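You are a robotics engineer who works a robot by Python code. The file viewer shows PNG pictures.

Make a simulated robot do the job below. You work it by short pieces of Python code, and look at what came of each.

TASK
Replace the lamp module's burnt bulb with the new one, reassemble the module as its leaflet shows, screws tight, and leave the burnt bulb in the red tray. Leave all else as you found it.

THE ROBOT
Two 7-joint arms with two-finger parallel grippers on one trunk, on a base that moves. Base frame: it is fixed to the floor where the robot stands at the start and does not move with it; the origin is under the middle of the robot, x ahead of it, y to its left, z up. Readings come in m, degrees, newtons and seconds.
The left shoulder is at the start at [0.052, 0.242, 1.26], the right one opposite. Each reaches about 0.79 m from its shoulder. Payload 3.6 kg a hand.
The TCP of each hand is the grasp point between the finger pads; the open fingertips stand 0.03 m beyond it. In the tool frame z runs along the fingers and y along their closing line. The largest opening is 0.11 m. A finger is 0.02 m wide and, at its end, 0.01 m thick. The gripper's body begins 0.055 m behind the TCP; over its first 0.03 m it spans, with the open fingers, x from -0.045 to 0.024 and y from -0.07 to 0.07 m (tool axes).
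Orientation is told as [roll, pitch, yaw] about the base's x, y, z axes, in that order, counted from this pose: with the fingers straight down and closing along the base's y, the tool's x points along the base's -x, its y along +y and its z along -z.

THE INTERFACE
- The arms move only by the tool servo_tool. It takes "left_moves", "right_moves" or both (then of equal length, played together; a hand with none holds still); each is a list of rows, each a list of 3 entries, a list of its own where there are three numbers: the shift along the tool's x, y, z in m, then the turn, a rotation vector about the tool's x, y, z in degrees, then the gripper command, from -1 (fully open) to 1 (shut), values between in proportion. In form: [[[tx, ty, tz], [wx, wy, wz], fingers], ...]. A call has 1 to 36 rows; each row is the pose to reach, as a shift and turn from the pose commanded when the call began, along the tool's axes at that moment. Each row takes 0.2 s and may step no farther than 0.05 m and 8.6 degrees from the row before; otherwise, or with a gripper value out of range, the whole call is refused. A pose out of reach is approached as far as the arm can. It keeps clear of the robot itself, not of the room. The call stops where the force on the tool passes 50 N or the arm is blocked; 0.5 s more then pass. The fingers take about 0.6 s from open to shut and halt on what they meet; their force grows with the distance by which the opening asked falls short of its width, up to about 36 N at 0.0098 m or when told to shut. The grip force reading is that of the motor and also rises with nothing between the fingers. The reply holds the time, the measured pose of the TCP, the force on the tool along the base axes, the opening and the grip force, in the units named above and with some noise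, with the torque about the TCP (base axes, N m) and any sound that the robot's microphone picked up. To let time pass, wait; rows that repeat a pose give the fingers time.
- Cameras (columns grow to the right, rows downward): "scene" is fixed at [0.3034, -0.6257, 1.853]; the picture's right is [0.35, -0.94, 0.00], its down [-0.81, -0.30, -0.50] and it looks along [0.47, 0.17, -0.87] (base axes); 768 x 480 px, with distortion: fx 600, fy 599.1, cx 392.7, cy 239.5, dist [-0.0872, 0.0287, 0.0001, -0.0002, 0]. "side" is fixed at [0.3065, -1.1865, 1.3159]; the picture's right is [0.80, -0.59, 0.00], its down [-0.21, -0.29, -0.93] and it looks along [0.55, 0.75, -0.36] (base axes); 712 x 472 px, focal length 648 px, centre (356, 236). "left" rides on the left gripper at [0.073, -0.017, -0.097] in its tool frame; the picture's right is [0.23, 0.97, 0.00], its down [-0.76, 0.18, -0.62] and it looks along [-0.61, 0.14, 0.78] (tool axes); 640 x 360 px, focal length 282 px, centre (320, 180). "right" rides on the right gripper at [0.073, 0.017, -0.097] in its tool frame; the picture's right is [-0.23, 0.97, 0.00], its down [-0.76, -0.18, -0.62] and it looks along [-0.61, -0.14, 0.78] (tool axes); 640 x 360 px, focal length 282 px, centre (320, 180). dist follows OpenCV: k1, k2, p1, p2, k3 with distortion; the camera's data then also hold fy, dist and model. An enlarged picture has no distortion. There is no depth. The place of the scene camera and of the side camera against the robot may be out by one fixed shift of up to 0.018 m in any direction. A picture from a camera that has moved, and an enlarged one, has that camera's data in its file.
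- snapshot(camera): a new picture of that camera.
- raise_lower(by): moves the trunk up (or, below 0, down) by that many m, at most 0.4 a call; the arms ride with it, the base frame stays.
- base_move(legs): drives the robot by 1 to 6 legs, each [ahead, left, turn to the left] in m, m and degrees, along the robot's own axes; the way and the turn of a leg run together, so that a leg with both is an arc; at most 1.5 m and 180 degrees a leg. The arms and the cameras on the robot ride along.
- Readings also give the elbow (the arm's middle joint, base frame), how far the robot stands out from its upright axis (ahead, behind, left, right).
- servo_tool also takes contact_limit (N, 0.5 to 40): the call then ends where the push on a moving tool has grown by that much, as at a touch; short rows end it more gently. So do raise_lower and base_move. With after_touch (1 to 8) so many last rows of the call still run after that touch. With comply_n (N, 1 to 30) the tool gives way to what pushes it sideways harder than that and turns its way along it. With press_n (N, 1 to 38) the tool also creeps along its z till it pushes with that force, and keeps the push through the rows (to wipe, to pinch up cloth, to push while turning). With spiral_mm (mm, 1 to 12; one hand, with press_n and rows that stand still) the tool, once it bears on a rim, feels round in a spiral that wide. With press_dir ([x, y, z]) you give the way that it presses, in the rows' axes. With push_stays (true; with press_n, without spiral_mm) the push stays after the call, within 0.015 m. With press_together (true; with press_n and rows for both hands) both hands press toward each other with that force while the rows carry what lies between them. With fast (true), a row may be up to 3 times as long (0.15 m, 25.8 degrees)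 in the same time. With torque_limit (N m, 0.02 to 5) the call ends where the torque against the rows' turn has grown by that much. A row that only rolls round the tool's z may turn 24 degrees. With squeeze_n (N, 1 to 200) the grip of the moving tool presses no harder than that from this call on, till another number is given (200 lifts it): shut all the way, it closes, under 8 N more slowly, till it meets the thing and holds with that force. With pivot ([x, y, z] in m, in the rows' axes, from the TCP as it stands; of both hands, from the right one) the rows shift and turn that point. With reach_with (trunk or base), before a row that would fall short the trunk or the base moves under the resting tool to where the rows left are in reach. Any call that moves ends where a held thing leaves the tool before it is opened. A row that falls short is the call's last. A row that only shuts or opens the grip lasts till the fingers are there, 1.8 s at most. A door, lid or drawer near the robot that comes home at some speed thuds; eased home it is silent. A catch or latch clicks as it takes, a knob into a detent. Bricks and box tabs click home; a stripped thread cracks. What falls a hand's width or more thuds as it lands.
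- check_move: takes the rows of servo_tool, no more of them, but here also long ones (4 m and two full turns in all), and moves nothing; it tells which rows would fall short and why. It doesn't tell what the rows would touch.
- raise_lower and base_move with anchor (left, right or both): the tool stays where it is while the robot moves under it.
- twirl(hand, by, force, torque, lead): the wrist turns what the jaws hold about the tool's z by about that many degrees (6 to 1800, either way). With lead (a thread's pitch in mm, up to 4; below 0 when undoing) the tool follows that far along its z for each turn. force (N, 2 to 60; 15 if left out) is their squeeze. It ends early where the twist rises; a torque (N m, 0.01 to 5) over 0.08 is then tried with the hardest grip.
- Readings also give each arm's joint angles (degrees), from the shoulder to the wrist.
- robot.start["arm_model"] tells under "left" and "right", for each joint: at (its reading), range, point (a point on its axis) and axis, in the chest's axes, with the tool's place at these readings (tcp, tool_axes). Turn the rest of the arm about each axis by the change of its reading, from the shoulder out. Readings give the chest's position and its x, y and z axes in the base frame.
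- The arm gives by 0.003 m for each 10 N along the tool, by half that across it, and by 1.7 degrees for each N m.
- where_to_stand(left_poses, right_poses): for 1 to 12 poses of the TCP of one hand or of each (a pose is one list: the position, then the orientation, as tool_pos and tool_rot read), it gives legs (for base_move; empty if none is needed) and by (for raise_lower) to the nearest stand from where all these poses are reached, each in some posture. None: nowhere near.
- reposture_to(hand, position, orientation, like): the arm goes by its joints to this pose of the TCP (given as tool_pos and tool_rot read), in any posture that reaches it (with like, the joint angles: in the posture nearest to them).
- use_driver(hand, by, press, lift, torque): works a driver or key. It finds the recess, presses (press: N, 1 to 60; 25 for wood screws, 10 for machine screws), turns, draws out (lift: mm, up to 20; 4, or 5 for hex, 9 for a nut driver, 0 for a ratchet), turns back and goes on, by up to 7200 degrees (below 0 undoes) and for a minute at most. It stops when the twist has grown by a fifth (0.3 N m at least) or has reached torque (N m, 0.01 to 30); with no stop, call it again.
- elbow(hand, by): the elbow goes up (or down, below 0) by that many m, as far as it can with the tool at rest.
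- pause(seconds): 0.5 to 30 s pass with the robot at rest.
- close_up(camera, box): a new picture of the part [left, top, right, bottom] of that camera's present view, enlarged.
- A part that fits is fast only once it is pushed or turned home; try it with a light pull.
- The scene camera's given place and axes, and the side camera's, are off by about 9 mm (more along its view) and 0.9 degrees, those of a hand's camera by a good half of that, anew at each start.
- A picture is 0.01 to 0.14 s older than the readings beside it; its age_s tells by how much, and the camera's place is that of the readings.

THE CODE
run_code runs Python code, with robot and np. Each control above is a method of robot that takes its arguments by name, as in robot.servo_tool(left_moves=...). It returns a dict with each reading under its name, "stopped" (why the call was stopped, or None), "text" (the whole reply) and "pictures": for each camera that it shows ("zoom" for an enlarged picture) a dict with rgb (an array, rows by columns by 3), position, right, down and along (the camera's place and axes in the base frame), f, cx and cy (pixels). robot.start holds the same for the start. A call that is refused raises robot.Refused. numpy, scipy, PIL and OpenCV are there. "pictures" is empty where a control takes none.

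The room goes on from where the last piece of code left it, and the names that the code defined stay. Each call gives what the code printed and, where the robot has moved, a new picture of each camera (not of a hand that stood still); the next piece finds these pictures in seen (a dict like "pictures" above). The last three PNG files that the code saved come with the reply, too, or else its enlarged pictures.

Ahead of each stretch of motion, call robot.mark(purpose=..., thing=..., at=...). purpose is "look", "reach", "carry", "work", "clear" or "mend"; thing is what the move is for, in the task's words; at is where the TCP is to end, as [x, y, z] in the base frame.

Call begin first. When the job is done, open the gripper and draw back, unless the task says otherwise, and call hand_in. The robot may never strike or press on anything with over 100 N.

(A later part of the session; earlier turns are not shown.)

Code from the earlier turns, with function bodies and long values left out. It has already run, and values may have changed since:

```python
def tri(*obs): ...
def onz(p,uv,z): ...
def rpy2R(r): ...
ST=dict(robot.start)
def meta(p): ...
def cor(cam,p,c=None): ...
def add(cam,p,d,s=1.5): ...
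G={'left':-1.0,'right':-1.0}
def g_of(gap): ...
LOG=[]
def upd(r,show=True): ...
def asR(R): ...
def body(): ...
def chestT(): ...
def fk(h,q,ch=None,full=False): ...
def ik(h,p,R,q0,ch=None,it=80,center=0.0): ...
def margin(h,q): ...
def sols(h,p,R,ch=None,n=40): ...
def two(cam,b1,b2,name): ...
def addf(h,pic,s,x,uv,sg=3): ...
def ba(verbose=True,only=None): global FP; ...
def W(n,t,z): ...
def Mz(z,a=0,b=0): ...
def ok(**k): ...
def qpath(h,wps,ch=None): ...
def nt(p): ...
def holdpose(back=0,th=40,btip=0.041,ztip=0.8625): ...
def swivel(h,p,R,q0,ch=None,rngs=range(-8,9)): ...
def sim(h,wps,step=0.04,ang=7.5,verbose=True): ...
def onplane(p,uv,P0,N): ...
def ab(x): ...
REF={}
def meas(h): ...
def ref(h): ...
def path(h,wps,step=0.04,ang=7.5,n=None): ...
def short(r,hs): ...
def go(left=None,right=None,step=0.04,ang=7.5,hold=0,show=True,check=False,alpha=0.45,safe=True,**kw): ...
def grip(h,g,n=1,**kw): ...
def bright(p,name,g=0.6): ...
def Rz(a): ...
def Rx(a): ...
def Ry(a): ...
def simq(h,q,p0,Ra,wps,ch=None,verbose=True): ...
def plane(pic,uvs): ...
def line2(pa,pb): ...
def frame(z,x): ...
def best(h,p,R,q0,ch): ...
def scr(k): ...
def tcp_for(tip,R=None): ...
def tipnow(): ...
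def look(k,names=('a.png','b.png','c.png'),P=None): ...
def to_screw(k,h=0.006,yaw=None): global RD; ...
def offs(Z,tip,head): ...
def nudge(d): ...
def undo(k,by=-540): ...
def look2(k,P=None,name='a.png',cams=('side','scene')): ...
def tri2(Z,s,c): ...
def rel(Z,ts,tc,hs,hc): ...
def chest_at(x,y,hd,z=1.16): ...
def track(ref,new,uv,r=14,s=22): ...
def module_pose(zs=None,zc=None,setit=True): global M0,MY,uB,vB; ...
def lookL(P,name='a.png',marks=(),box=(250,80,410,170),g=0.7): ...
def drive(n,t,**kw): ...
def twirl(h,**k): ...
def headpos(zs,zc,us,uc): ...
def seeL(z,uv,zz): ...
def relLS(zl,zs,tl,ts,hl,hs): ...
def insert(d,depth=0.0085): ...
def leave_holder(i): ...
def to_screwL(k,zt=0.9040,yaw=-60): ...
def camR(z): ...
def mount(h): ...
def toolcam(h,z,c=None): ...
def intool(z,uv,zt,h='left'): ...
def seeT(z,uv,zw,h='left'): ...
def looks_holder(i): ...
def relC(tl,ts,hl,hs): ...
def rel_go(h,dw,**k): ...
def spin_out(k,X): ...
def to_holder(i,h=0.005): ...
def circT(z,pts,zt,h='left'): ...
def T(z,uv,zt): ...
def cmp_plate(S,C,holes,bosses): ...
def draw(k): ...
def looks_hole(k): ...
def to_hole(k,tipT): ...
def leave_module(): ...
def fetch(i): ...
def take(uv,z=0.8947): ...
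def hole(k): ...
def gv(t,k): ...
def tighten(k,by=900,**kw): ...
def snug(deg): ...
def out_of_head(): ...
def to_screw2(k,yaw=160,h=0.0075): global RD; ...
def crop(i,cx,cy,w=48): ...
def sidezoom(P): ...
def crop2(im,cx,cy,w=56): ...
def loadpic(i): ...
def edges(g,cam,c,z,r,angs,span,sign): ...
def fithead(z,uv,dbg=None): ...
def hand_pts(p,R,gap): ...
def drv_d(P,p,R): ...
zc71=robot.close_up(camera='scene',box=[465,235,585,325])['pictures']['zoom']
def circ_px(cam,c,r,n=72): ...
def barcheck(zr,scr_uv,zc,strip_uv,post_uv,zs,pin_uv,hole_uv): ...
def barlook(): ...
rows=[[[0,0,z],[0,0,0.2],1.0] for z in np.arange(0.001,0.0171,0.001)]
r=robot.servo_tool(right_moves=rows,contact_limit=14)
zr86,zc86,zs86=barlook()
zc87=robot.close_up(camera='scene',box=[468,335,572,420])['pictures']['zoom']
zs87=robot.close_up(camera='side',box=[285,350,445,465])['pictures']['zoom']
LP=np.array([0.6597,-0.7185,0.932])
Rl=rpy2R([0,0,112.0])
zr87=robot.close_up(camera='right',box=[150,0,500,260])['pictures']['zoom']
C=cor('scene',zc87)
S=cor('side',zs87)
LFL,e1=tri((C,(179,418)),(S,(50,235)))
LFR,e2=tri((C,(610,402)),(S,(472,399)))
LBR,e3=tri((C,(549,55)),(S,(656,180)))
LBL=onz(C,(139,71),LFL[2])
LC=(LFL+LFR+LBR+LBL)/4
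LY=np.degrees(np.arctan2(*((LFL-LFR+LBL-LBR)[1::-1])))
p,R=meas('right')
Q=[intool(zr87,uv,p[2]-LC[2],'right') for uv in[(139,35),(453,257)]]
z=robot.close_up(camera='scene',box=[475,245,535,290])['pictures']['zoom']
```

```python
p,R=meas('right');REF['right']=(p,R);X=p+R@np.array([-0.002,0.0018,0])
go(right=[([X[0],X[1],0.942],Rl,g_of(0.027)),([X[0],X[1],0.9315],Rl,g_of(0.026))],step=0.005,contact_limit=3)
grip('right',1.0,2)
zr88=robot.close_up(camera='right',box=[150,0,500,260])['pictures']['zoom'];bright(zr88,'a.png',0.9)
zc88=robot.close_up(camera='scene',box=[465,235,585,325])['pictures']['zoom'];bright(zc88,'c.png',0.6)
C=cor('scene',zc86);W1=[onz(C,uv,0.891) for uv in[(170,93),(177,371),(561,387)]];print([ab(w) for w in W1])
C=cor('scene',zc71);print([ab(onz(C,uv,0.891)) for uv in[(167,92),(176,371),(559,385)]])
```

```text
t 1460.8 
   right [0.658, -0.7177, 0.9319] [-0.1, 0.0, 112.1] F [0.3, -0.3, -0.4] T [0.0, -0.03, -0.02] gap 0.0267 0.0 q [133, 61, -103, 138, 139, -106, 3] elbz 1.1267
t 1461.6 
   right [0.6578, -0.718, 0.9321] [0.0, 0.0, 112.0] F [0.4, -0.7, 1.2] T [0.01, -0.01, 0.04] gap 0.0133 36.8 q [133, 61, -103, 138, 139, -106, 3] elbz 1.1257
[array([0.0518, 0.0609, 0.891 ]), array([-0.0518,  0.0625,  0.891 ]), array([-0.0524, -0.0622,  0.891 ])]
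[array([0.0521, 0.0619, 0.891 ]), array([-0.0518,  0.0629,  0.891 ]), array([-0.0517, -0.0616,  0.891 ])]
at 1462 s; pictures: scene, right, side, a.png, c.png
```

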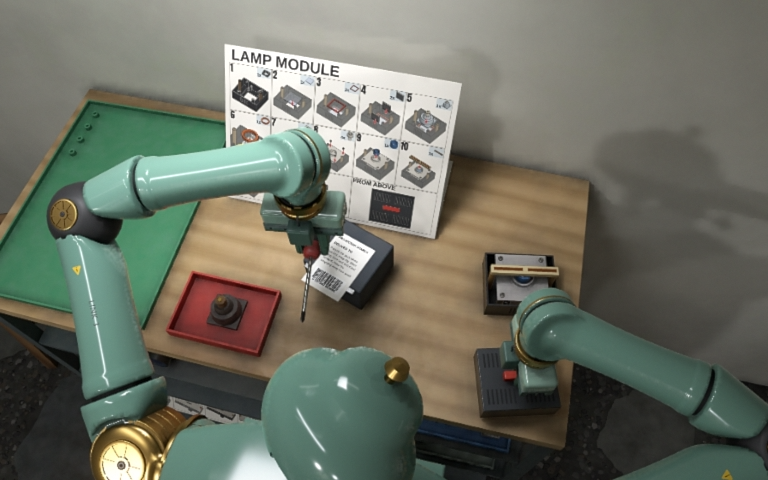

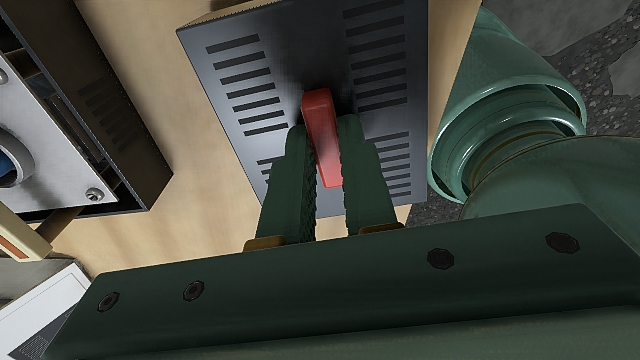

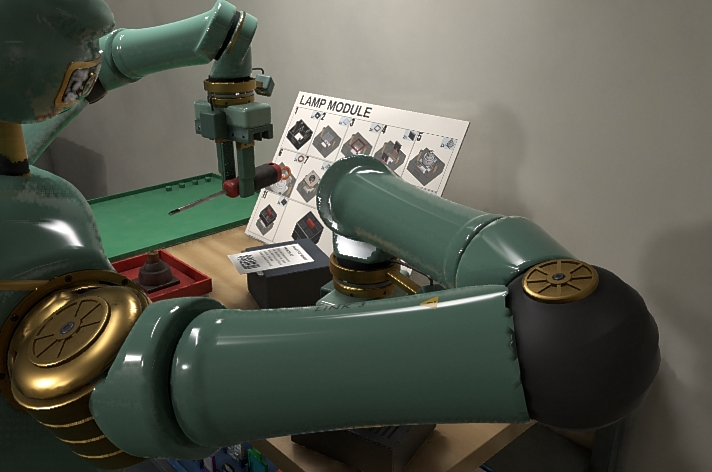

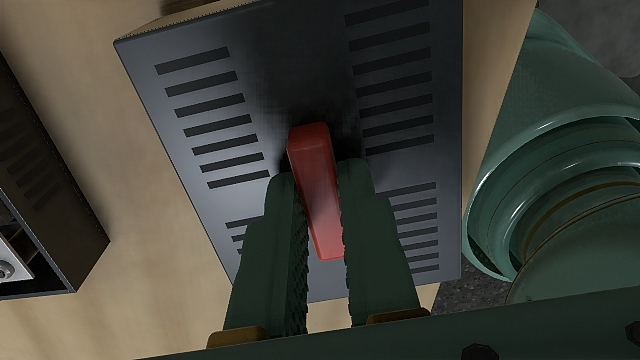

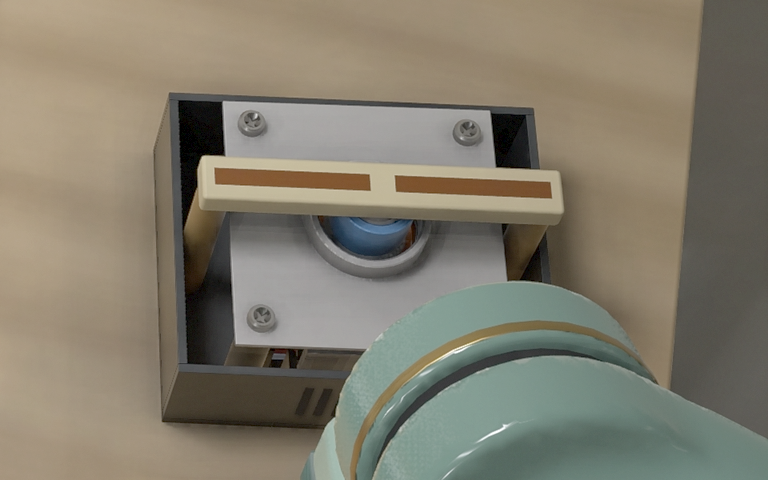

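```python
p,R=meas('right');REF['right']=(p,R)
Q=[intool(zr88,uv,p[2]-0.8967,'right') for uv in[(113,42),(461,280)]];cL=np.mean(Q,0);print(cL,np.linalg.norm(Q[0]-Q[1]),R.T@(LC-p))
M0=Mz(0,-0.0003,-0.0004)[:2];MY=17.05;uB=np.array([-np.sin(np.radians(MY)),np.cos(np.radians(MY)),0]);vB=np.array([uB[1],-uB[0],0])
Rl=rpy2R([0,0,MY+90]);tg=Mz(0)-Rl@np.array([-0.0005,0,0])
robot.mark(purpose='carry',thing='lid',at=[float(tg[0]),float(tg[1]),0.969])
go(right=[(p+[0,0,0.06],None,None),(np.r_[(p+0.15*(tg-p))[:2],1.025],Rl,None),(np.r_[(p+0.9*(tg-p))[:2],1.03],Rl,None),(np.r_[tg[:2],1.026],Rl,None),(np.r_[tg[:2],1.016],Rl,None)],step=0.018)
def lidlook():
    zc=robot.close_up(camera='scene',box=[465,215,595,325])['pictures']['zoom'];bright(zc,'c.png',0.55)
    zs=robot.close_up(camera='side',box=[385,270,545,405])['pictures']['zoom'];bright(zs,'b.png',0.55);return zc,zs
zc89,zs89=lidlook()
```

```text
[-0.0011  0.0001  0.0354] 0.16168482345021967 [-0.0005  0.0003  0.0354]
t 1464.3 STOP: stopped in row 12 (right hand): the held thing left the tool; the commanded pose is now the measured one
   right [0.7455, -0.6996, 1.029] [0.5, -0.3, 106.8] F [-0.7, 0.5, 0.3] T [0.0, -0.03, -0.03] gap 0.0002 28.4 q [141, 48, -102, 110, 155, -117, 0] elbz 1.1807
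at 1464 s; pictures: scene, right, side, c.png, b.png
```

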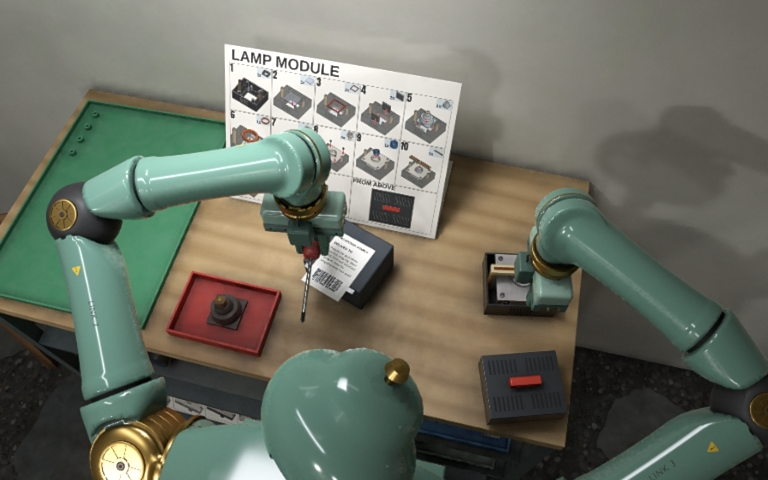

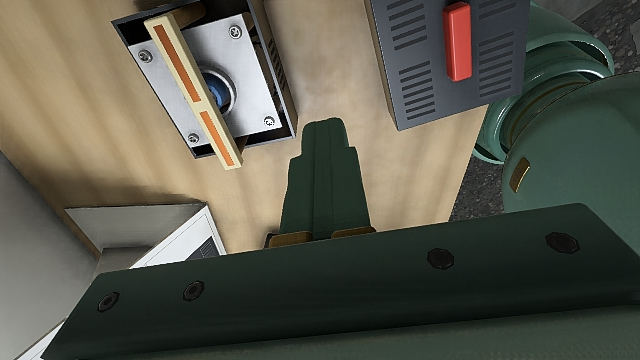

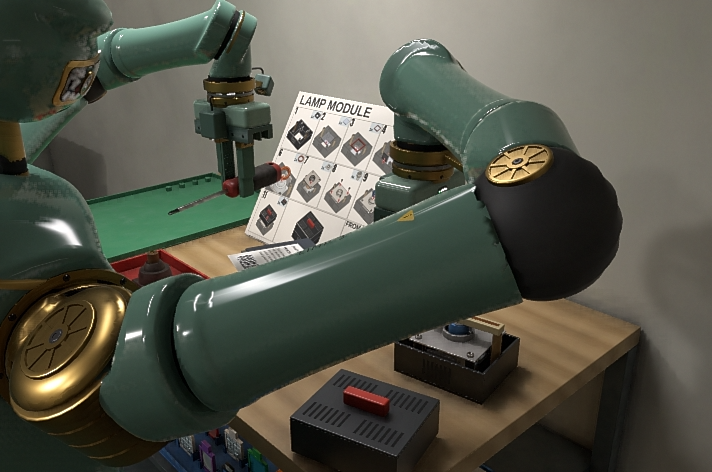

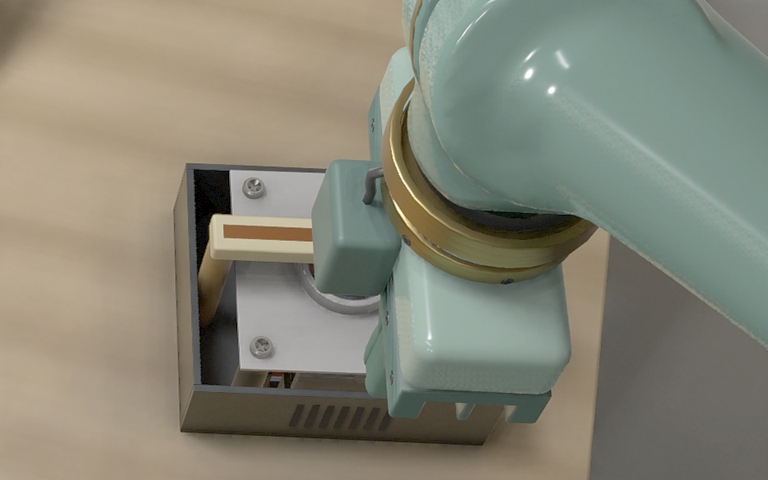

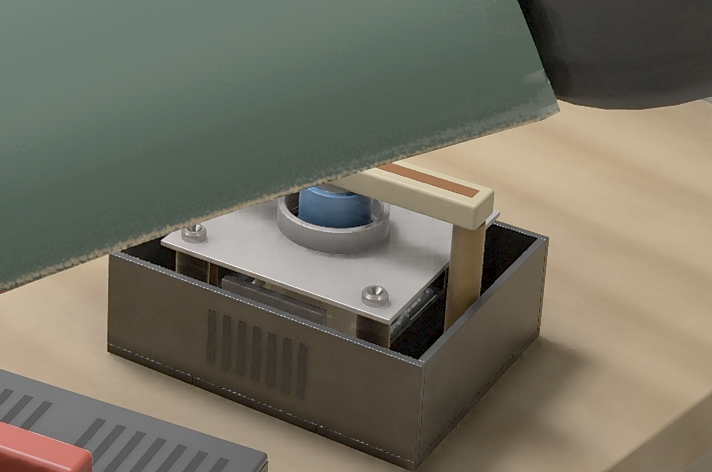

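```python
t=LOG[-1] if isinstance(LOG[-1],str) else LOG[-1]['text'];print(t)
zc90=robot.close_up(camera='scene',box=[468,338,585,432])['pictures']['zoom'];bright(zc90,'c.png',0.7)
zs90=robot.close_up(camera='side',box=[280,355,450,472])['pictures']['zoom'];bright(zs90,'b.png',0.7)
zr90=robot.close_up(camera='right',box=[340,0,580,150])['pictures']['zoom'];bright(zr90,'a.png',0.8)
```

```text
time: 1464.3
left_tool_pos: [0.7, -0.3575, 1.0608]
left_tool_rot: [-0.1, 0.3, -165.0]
left_ft_force: [-0.3, -0.2, -0.8]
left_torque: [-0.01, -0.03, 0.02]
left_finger_gap: 0.0268
left_grip_force: 36.0
left_joint angles: [134.7, 32.7, -88.6, 104.2, 160.6, -124.2, -54.2]
left_elbow: [0.5644, -0.107, 1.1876]
right_tool_pos: [0.7455, -0.6996, 1.029]
right_tool_rot: [0.5, -0.3, 106.8]
right_ft_force: [-0.7, 0.5, 0.3]
right_torque: [0.0, -0.03, -0.03]
right_finger_gap: 0.0002
right_grip_force: 28.4
right_joint angles: [141.2, 48.9, -102.8, 110.5, 155.8, -117.3, -0.4]
right_elbow: [0.6132, -0.9529, 1.1807]
right joints allow a turn about the tool's z of: [200.0, -190.0]
trunk travel left (down, up): [-0.174, 0.589]
robot x, y, heading: [0.2473, -0.5288, 6.7]
stands out: [0.565, 0.311, 0.446, 0.527]
chest position: [0.3507, -0.5222, 1.061]
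chest axes: [[0.9524, 0.1134, -0.2829], [-0.1183, 0.993, 0.0001], [0.2809, 0.0334, 0.9591]]
stopped in row 12 (right hand): the held thing left the tool; the commanded pose is now the measured one
at 1464 s; pictures: c.png, b.png, a.png
```

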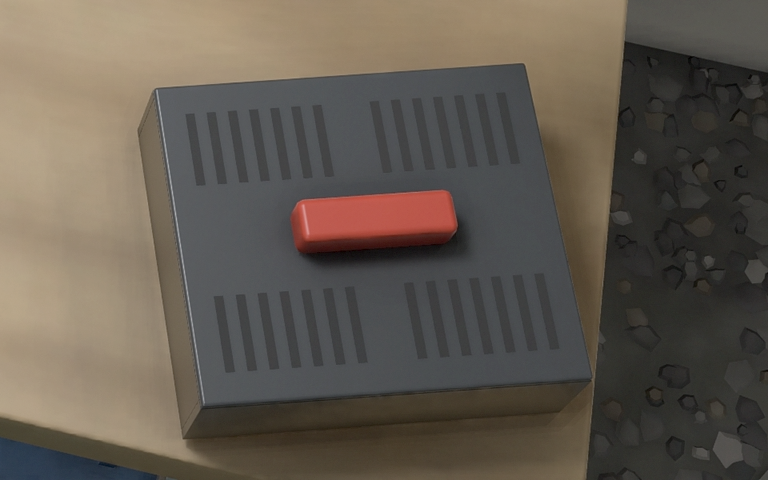

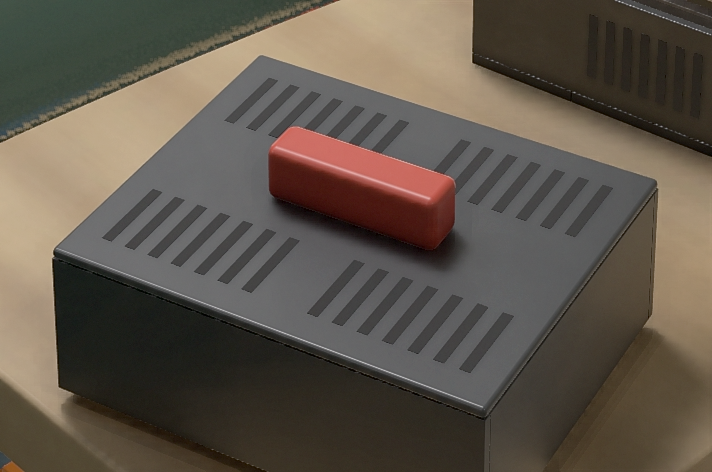

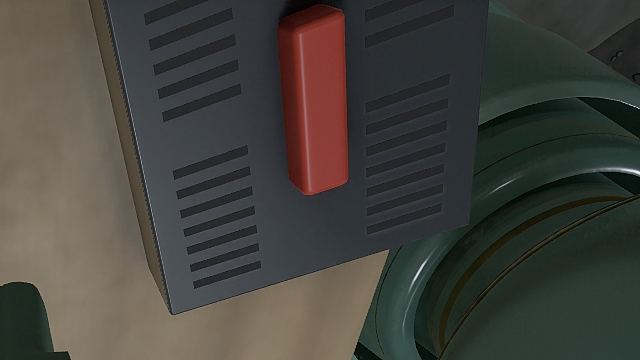

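```python
C=cor('scene',zc90);S=cor('side',zs90)
LFL,e1=tri((C,(202,405)),(S,(54,252)));LFR,e2=tri((C,(591,377)),(S,(487,412)));LBR,e3=tri((C,(525,64)),(S,(658,182)));LBL,e4=tri((C,(155,89)),(S,(261,55)))
LC=(LFL+LFR+LBR+LBL)/4;LY=np.degrees(np.arctan2(*((LFL-LFR+LBL-LBR)[1::-1])))
print(LFL,LFR,LBR,LBL,'\ncentre',LC,nt(LC),'yaw',LY,np.linalg.norm(LFL-LFR),np.linalg.norm(LBR-LFR))
G['right']=1.0;REF.clear();p,R=meas('right');Rl=rpy2R([0,0,LY]);LP=np.r_[LC[:2],0.929]
robot.mark(purpose='mend',thing='lid (grip it anew)',at=list(LP))
go(right=[(np.r_[(p+0.8*(LP-p))[:2],0.985],Rl,g_of(0.032)),(LP+[0,0,0.035],Rl,None),(LP+[0,0,0.021],Rl,None)],step=0.02)
zr91=robot.close_up(camera='right',box=[150,0,500,260])['pictures']['zoom'];bright(zr91,'a.png',0.9)
```

```text
[ 0.5771 -0.6938  0.8966] [ 0.6271 -0.8071  0.8965] [ 0.7212 -0.7661  0.8969] [ 0.6715 -0.6527  0.8972] 
centre [ 0.6492 -0.7299  0.8968] [ 0.5666 -0.7957  0.8968] yaw 113.73637230613787 0.12380322775165614 0.10268926116569901
t 1466.6 
   right [0.6485, -0.7289, 0.9482] [0.1, -0.1, 113.7] F [0.4, -0.4, 1.2] T [-0.01, 0.05, 0.0] gap 0.0317 0.1 q [135, 64, -102, 138, 144, -109, 1] elbz 1.1265
at 1467 s; pictures: scene, right, side, a.png
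```

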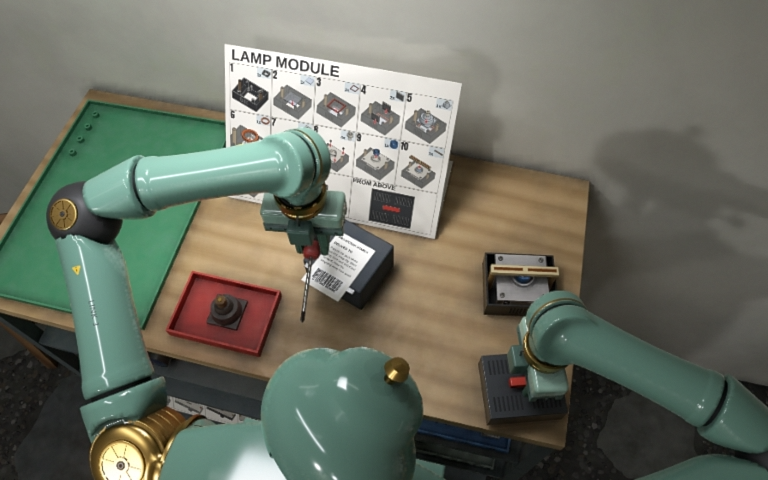

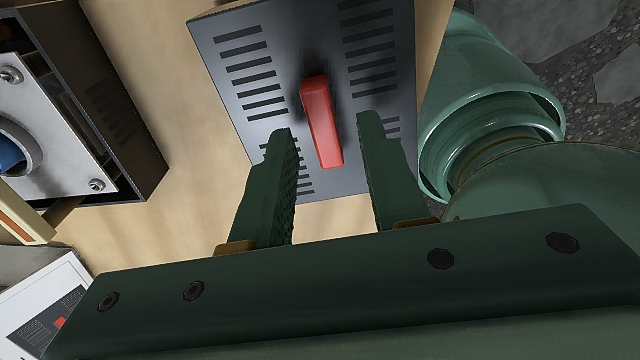

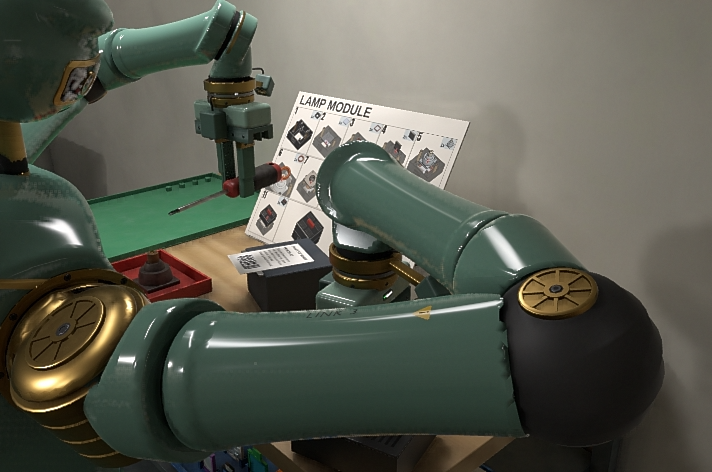

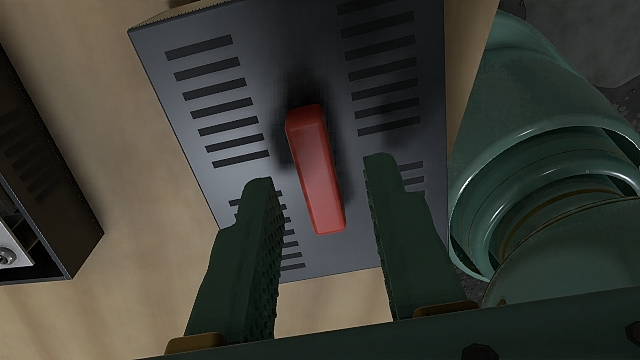

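```python
p,R=meas('right');REF['right']=(p,R)
c1=intool(zr91,(128,30),p[2]-0.8967,'right')-[0.062,-0.052,0];print(c1,R.T@(LC-p))
X=p+R@np.r_[((c1+R.T@(LC-p))/2)[:2],0]
go(right=[([X[0],X[1],0.938],Rl,g_of(0.027)),([X[0],X[1],0.9292],Rl,g_of(0.025))],step=0.004,contact_limit=3)
grip('right',1.0,3)
zr92=robot.close_up(camera='right',box=[150,0,500,260])['pictures']['zoom']
robot.mark(purpose='carry',thing='lid',at=list(Mz(0.967)))
REF.clear();p,R=meas('right')
go(right=[(p+[0,0,0.012],None,None),(p+[0.03,0.035,0.02],rpy2R([0,0,110]),None)],step=0.008)
zr93=robot.close_up(camera='right',box=[150,0,500,260])['pictures']['zoom'];bright(zr93,'a.png',0.9)
for uv in[(200,80),(390,60),(310,135),(420,250)]:
    try: print(uv,track(zr92,zr93,uv))
    except Exception as e: print(e)
```

```text
[ 0.0001 -0.0005  0.0515] [ 0.0013 -0.0004  0.0514]
t 1468.4 
   right [0.6495, -0.7296, 0.9289] [-0.3, 0.4, 113.7] F [0.3, 0.4, -0.1] T [-0.01, -0.04, -0.01] gap 0.026 0.1 q [132, 64, -102, 140, 139, -107, 1] elbz 1.1184
t 1469.4 
   right [0.6492, -0.7299, 0.9288] [-0.2, 0.4, 113.7] F [-0.2, -0.2, -0.1] T [0.18, -0.06, -0.02] gap 0.0133 36.2 q [132, 64, -102, 140, 139, -107, 1] elbz 1.1184
t 1471.5 
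   right [0.6809, -0.6938, 0.9491] [0.4, -0.1, 110.0] F [-1.0, 0.2, -1.3] T [0.04, 0.01, -0.01] gap 0.0133 36.1 q [133, 54, -101, 131, 142, -106, 5] elbz 1.1414
(200, 80) (array([187.9003,  82.9758]), np.float32(0.99021876))
(390, 60) (array([390.0135,  60.0084]), np.float32(0.95623744))
(310, 135) (array([309.8988, 135.0264]), np.float32(0.99257416))
(420, 250) (array([420.0546, 250.0182]), np.float32(0.99396974))
at 1472 s; pictures: scene, right, side, a.png
```

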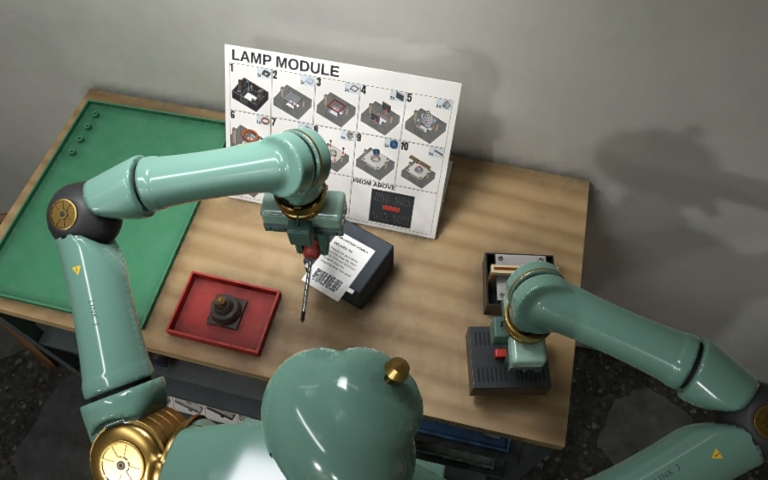

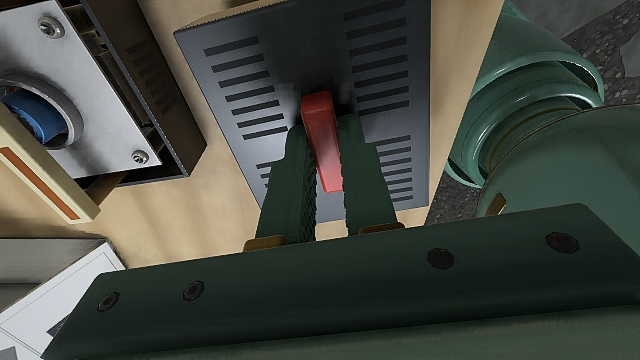

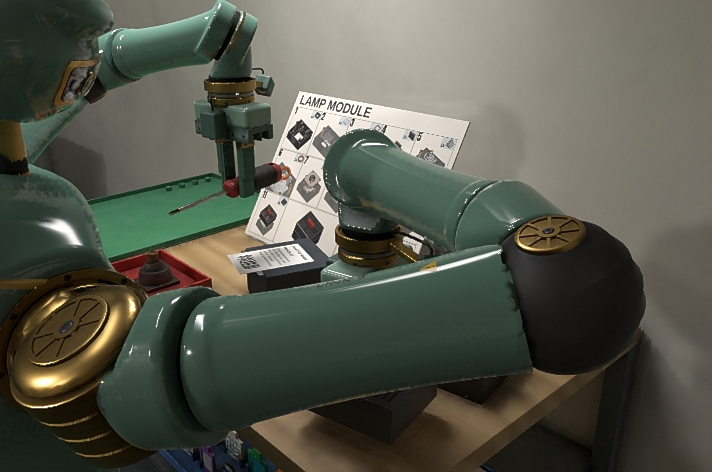

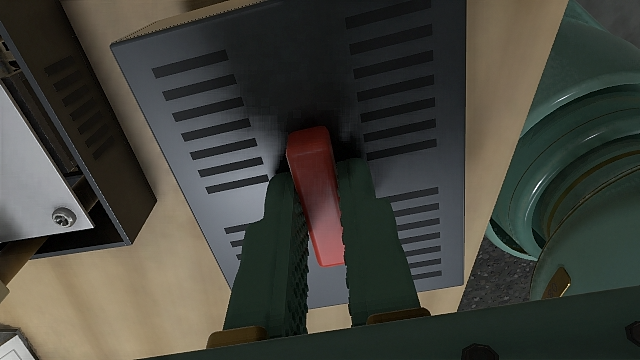

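```python
Q=[intool(zr93,uv,0.032,'right') for uv in[(109,45),(464,286)]];cL=np.mean(Q,0);print(cL,np.linalg.norm(Q[0]-Q[1]))
p,R=meas('right');Rl=rpy2R([0,0,MY+90]);tg=Mz(0)-Rl@np.array([-0.0005,0,0])
go(right=[(np.r_[(p+0.1*(tg-p))[:2],0.99],Rl,None),(np.r_[(p+0.22*(tg-p))[:2],1.016],Rl,None),(np.r_[(p+0.4*(tg-p))[:2],1.02],Rl,None),(np.r_[tg[:2],1.019],Rl,None),(np.r_[tg[:2],1.012],Rl,None)],step=0.009)
zc94,zs94=lidlook()
```

```text
[-0.0015  0.0003  0.032 ] 0.1621873329496769
t 1476.6 
   right [0.8339, -0.6832, 1.0123] [-0.1, 0.0, 107.4] F [0.0, -0.6, -1.3] T [0.0, -0.02, 0.0] gap 0.0133 35.6 q [132, 39, -100, 89, 149, -117, -11] elbz 1.1639
at 1477 s; pictures: scene, right, side, c.png, b.png
```

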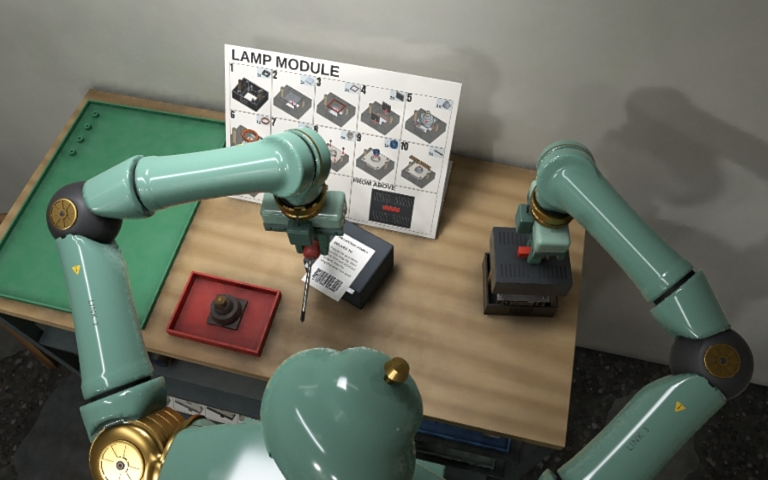

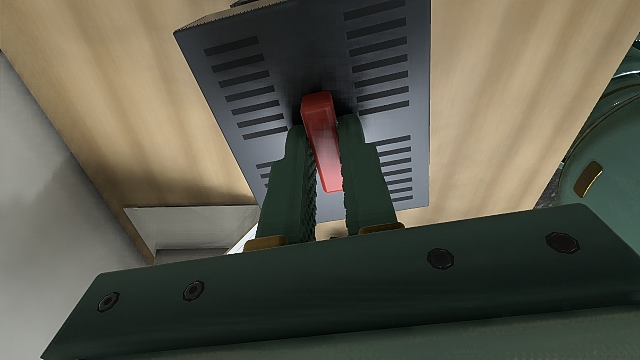

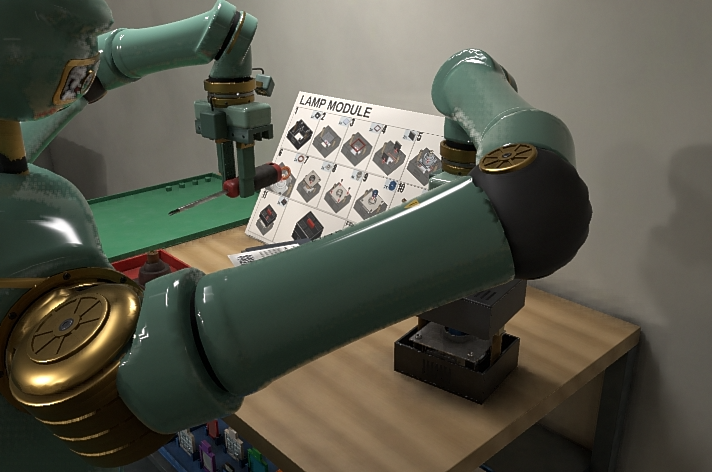

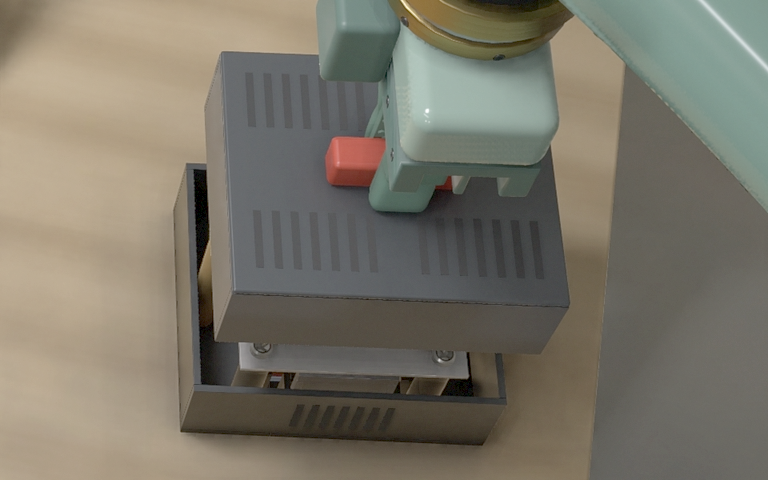

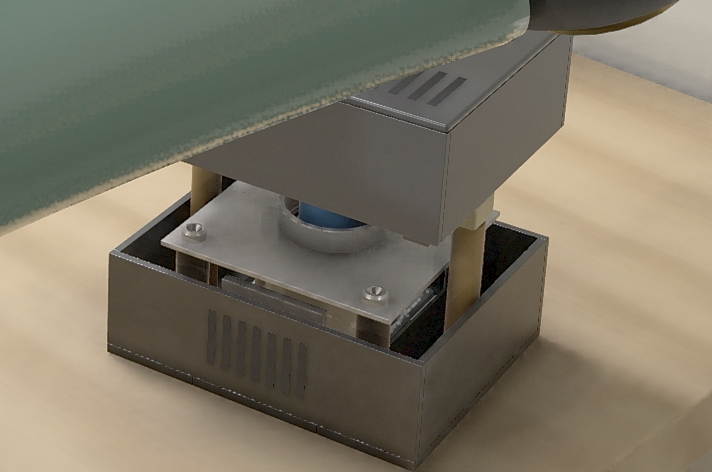

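```python
S=cor('side',zs94);C=cor('scene',zc94)
lFR,e=tri((S,(441,246)),(C,(541,353)));print('lid bottom FR',ab(lFR),e)
tFR,e=tri((S,(447,126)),(C,(569,305)));print('lid top FR',ab(tFR),e)
print('lid bottom FL',ab(onz(C,(215,341),lFR[2])),'BR',ab(onz(S,(563,124),lFR[2])),'top FL',ab(onz(C,(232,292),tFR[2])),'top BL',ab(onz(C,(221,52),tFR[2])))
bFR,e=tri((S,(421,362)),(C,(506,403)));print('base FR',ab(bFR),e)
bFL,e=tri((S,(109,252)),(C,(191,391)));print('base FL',ab(bFL),e,'BR',ab(onz(S,(548,237),0.891)),'BL',ab(onz(C,(186,164),0.891)))
```

```text
lid bottom FR [-0.0504 -0.0644  0.9369] [0.0002, 0.0002]
lid top FR [-0.0511 -0.0635  0.9807] [0.0002, 0.0002]
lid bottom FL [-0.0513  0.0604  0.9369] BR [ 0.053  -0.0628  0.9369] top FL [-0.0517  0.0606  0.9807] top BL [0.052  0.0606 0.9807]
base FR [-0.0522 -0.0615  0.8926] [0.0, 0.0]
base FL [-0.0517  0.063   0.8908] [0.0004, 0.0004] BR [ 0.0511 -0.062   0.891 ] BL [0.0514 0.0619 0.891 ]
at 1477 s; pictures: none, as the robot has not moved
```

```python
p,R=meas('right');REF['right']=(p,R);tg=p-0.0009*vB+0.0016*uB
go(right=[(tg-[0,0,0.002],rpy2R([0,0,107.0]),None),(np.r_[tg[:2],0.975],None,None)],step=0.004,contact_limit=2.5)
zc95,zs95=lidlook()
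```

```text
t 1479.1 
   right [0.8331, -0.6819, 0.9748] [0.0, -0.3, 106.8] F [0.0, 0.1, -1.0] T [0.0, -0.02, 0.03] gap 0.0133 36.3 q [127, 40, -100, 93, 143, -113, -11] elbz 1.1426
at 1479 s; pictures: scene, right, side, c.png, b.png
```

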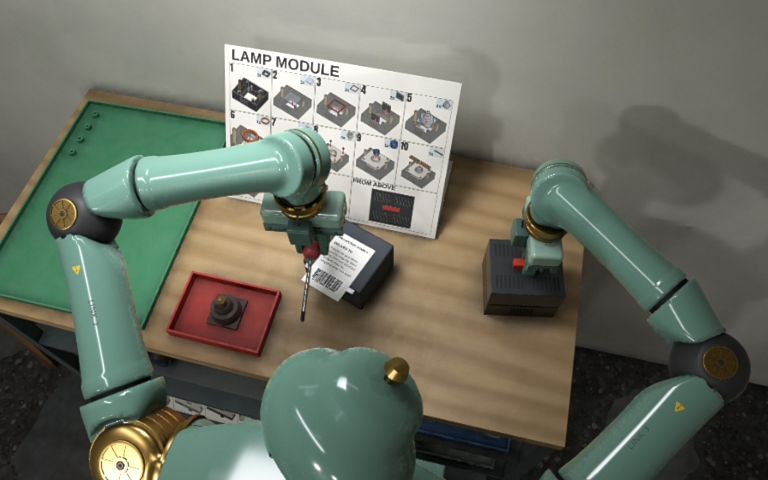

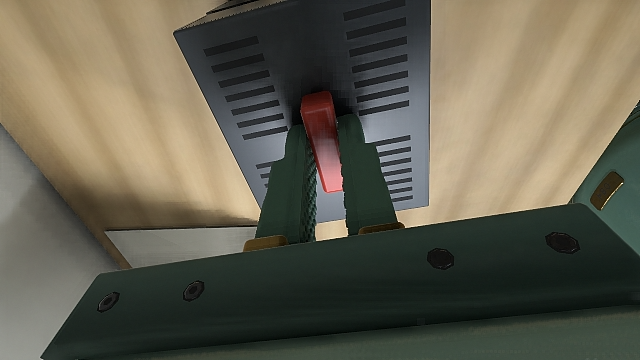

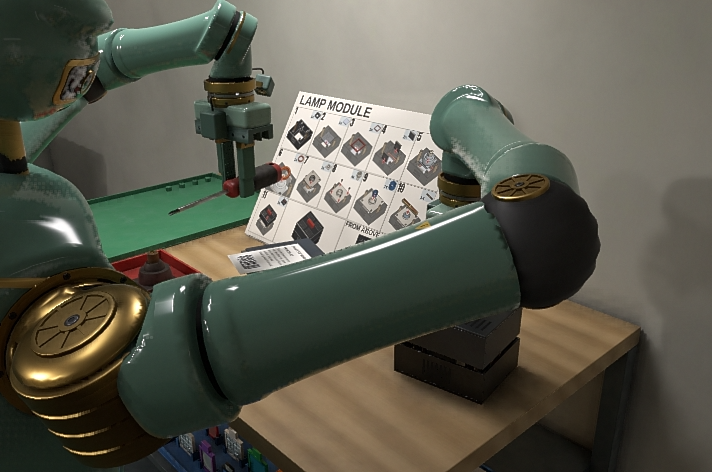

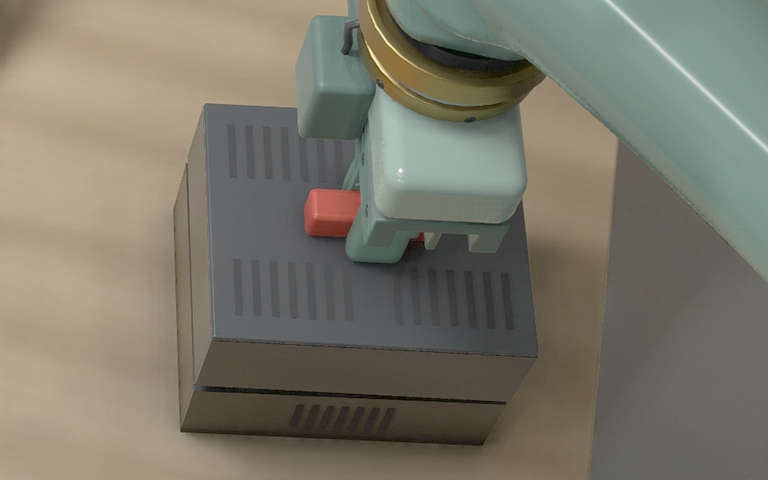

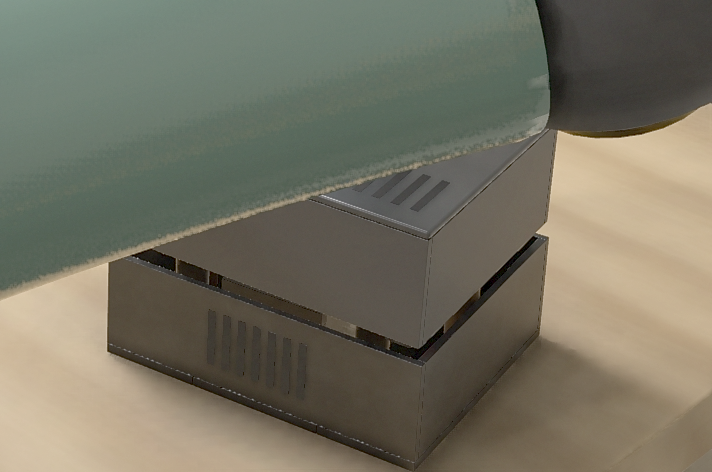

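```python
S=cor('side',zs95);C=cor('scene',zc95)
tFR,e=tri((S,(431,234)),(C,(538,355)));print('lid top FR',ab(tFR),e)
lFR,e=tri((S,(423,347)),(C,(509,394)));print('lid bottom FR',ab(lFR),e)
z=lFR[2];print('FL',ab(onz(C,(194,385),z)),'BR',ab(onz(S,(547,220),z)),'top FL',ab(onz(C,(213,339),tFR[2])),'top BL',ab(onz(C,(204,103),tFR[2])))
zs96=robot.close_up(camera='side',box=[455,345,525,392])['pictures']['zoom'];bright(zs96,'a.png',0.5)
```

```text
lid top FR [-0.0535 -0.0618  0.9419] [0.0004, 0.0004]
lid bottom FR [-0.0508 -0.0614  0.8978] [0.0003, 0.0003]
FL [-0.0525  0.063   0.8978] BR [ 0.0511 -0.0611  0.8978] top FL [-0.0528  0.0619  0.9419] top BL [0.0515 0.0617 0.9419]
at 1479 s; pictures: a.png
```

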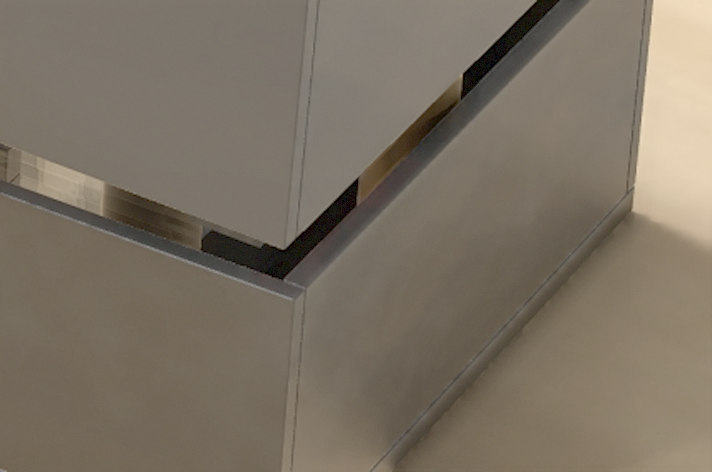

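```python
robot.mark(purpose='work',thing='lid (press it home)',at=list(Mz(0.967)))
p,R=meas('right');dl=R.T@(0.0004*vB-0.0005*uB)
rows=[[[float(dl[0]),float(dl[1]),float(z)],[0,0,0],1.0] for z in np.arange(0.001,0.0181,0.001)]
r=robot.servo_tool(right_moves=rows,contact_limit=20);upd(r,False);REF.clear();short(r,['right'])
zc97,zs97=lidlook()
zs96=robot.close_up(camera='side',box=[455,345,525,392])['pictures']['zoom'];bright(zs96,'a.png',0.5)
```

```text
t 1483.4 STOP: stopped in row 18 (right hand): the force on the tool changed by as much as was asked; the commanded pose now 
   right [0.8344, -0.6812, 0.9673] [-0.1, 0.3, 106.9] F [0.1, 0.0, 3.1] T [-0.01, 0.02, -0.02] gap 0.0133 36.6 q [126, 40, -100, 93, 141, -112, -11] elbz 1.1382
  > heard: snap
at 1483 s; pictures: scene, right, side, c.png, b.png, a.png
```

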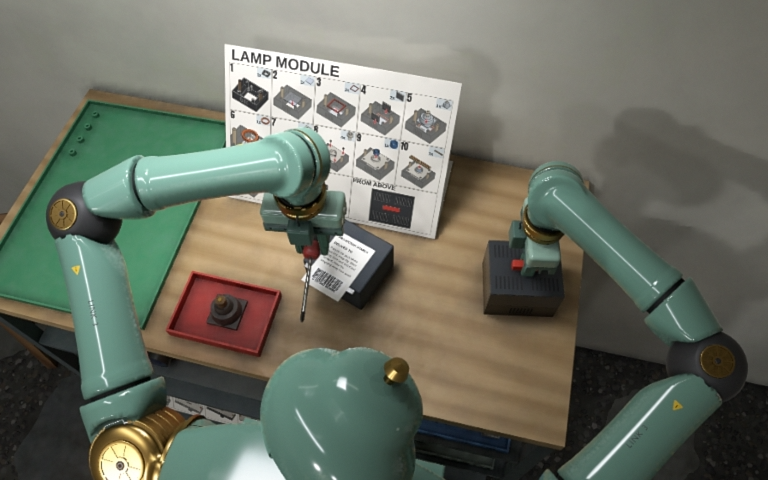

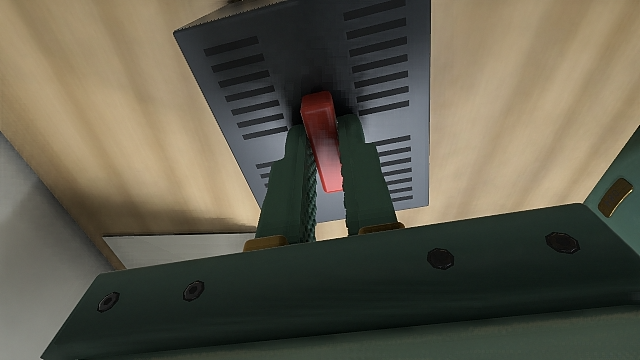

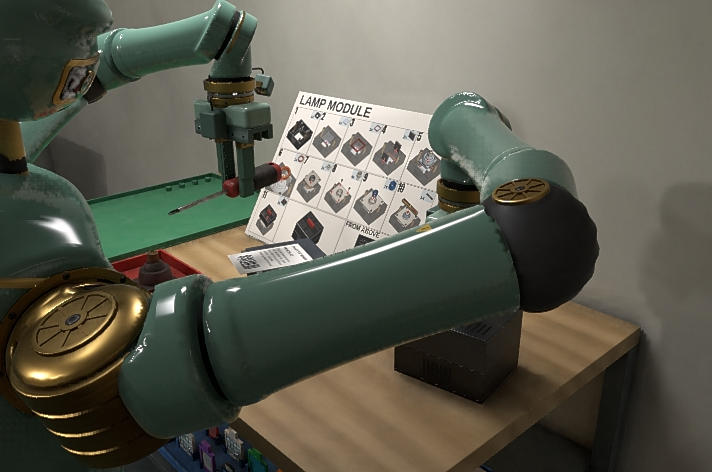

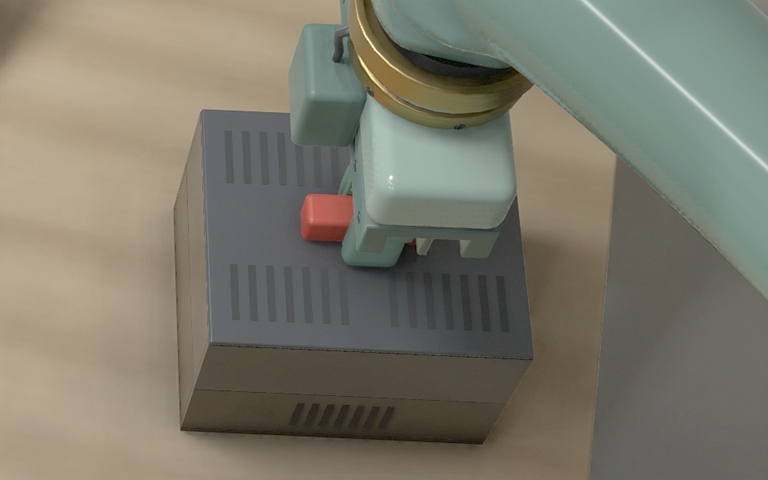

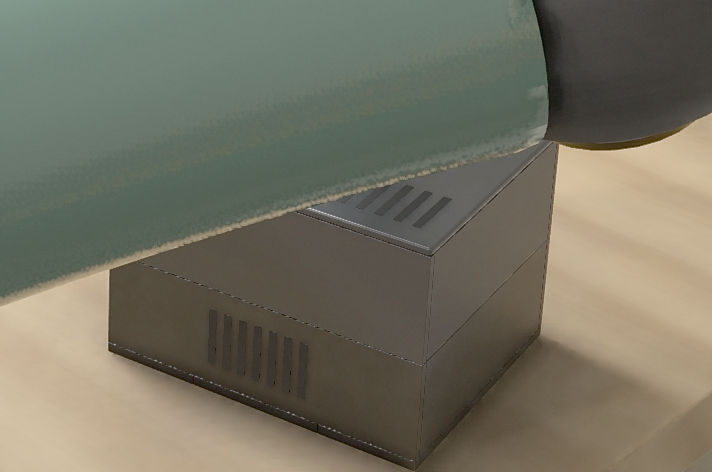

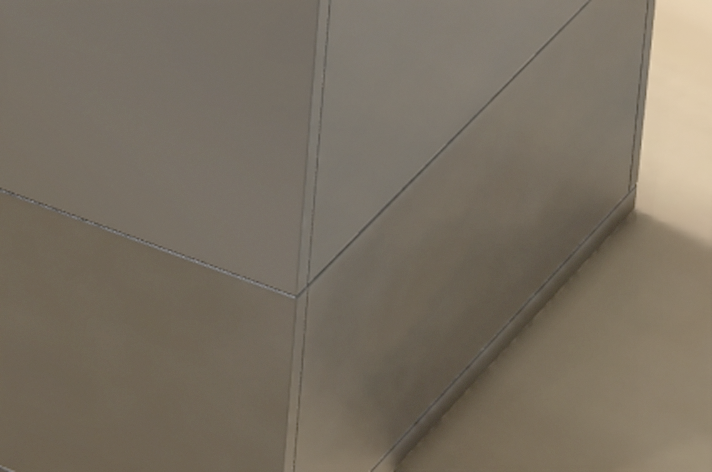

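```python
robot.mark(purpose='carry',thing='lamp module (back to its place)',at=[0.8603,-0.652,0.967])
REF.clear();p,R=meas('right');Rf=rpy2R([0,0,112.1]);tg=np.array([0.8603,-0.6518,0])
go(right=[(p+[0,0,0.008],None,None)],step=0.003,hold=2)
print(ST.get('right_mean force'))
if ST['right_ft_force'][2]<-3.5:
    go(right=[(np.r_[tg[:2],p[2]+0.007],Rf,None),(np.r_[tg[:2],p[2]-0.002],Rf,None)],step=0.004,ang=1.0,contact_limit=7)
zc98,zs98=lidlook()
```

```text
t 1484.9 
   right [0.8328, -0.6811, 0.9716] [0.1, -0.4, 107.0] F [-0.8, 0.1, -5.0] T [-0.01, 0.02, -0.01] gap 0.0133 36.1 q [127, 40, -100, 93, 143, -113, -11] elbz 1.1421
[-0.14, 0.17, -5.87]
t 1488.0 
   right [0.8583, -0.6507, 0.9656] [0.0, 0.3, 111.6] F [0.8, 1.9, 3.1] T [-0.25, -0.21, 0.0] gap 0.0133 35.8 q [123, 33, -98, 84, 141, -113, -17] elbz 1.1391
at 1488 s; pictures: scene, right, side, c.png, b.png
```

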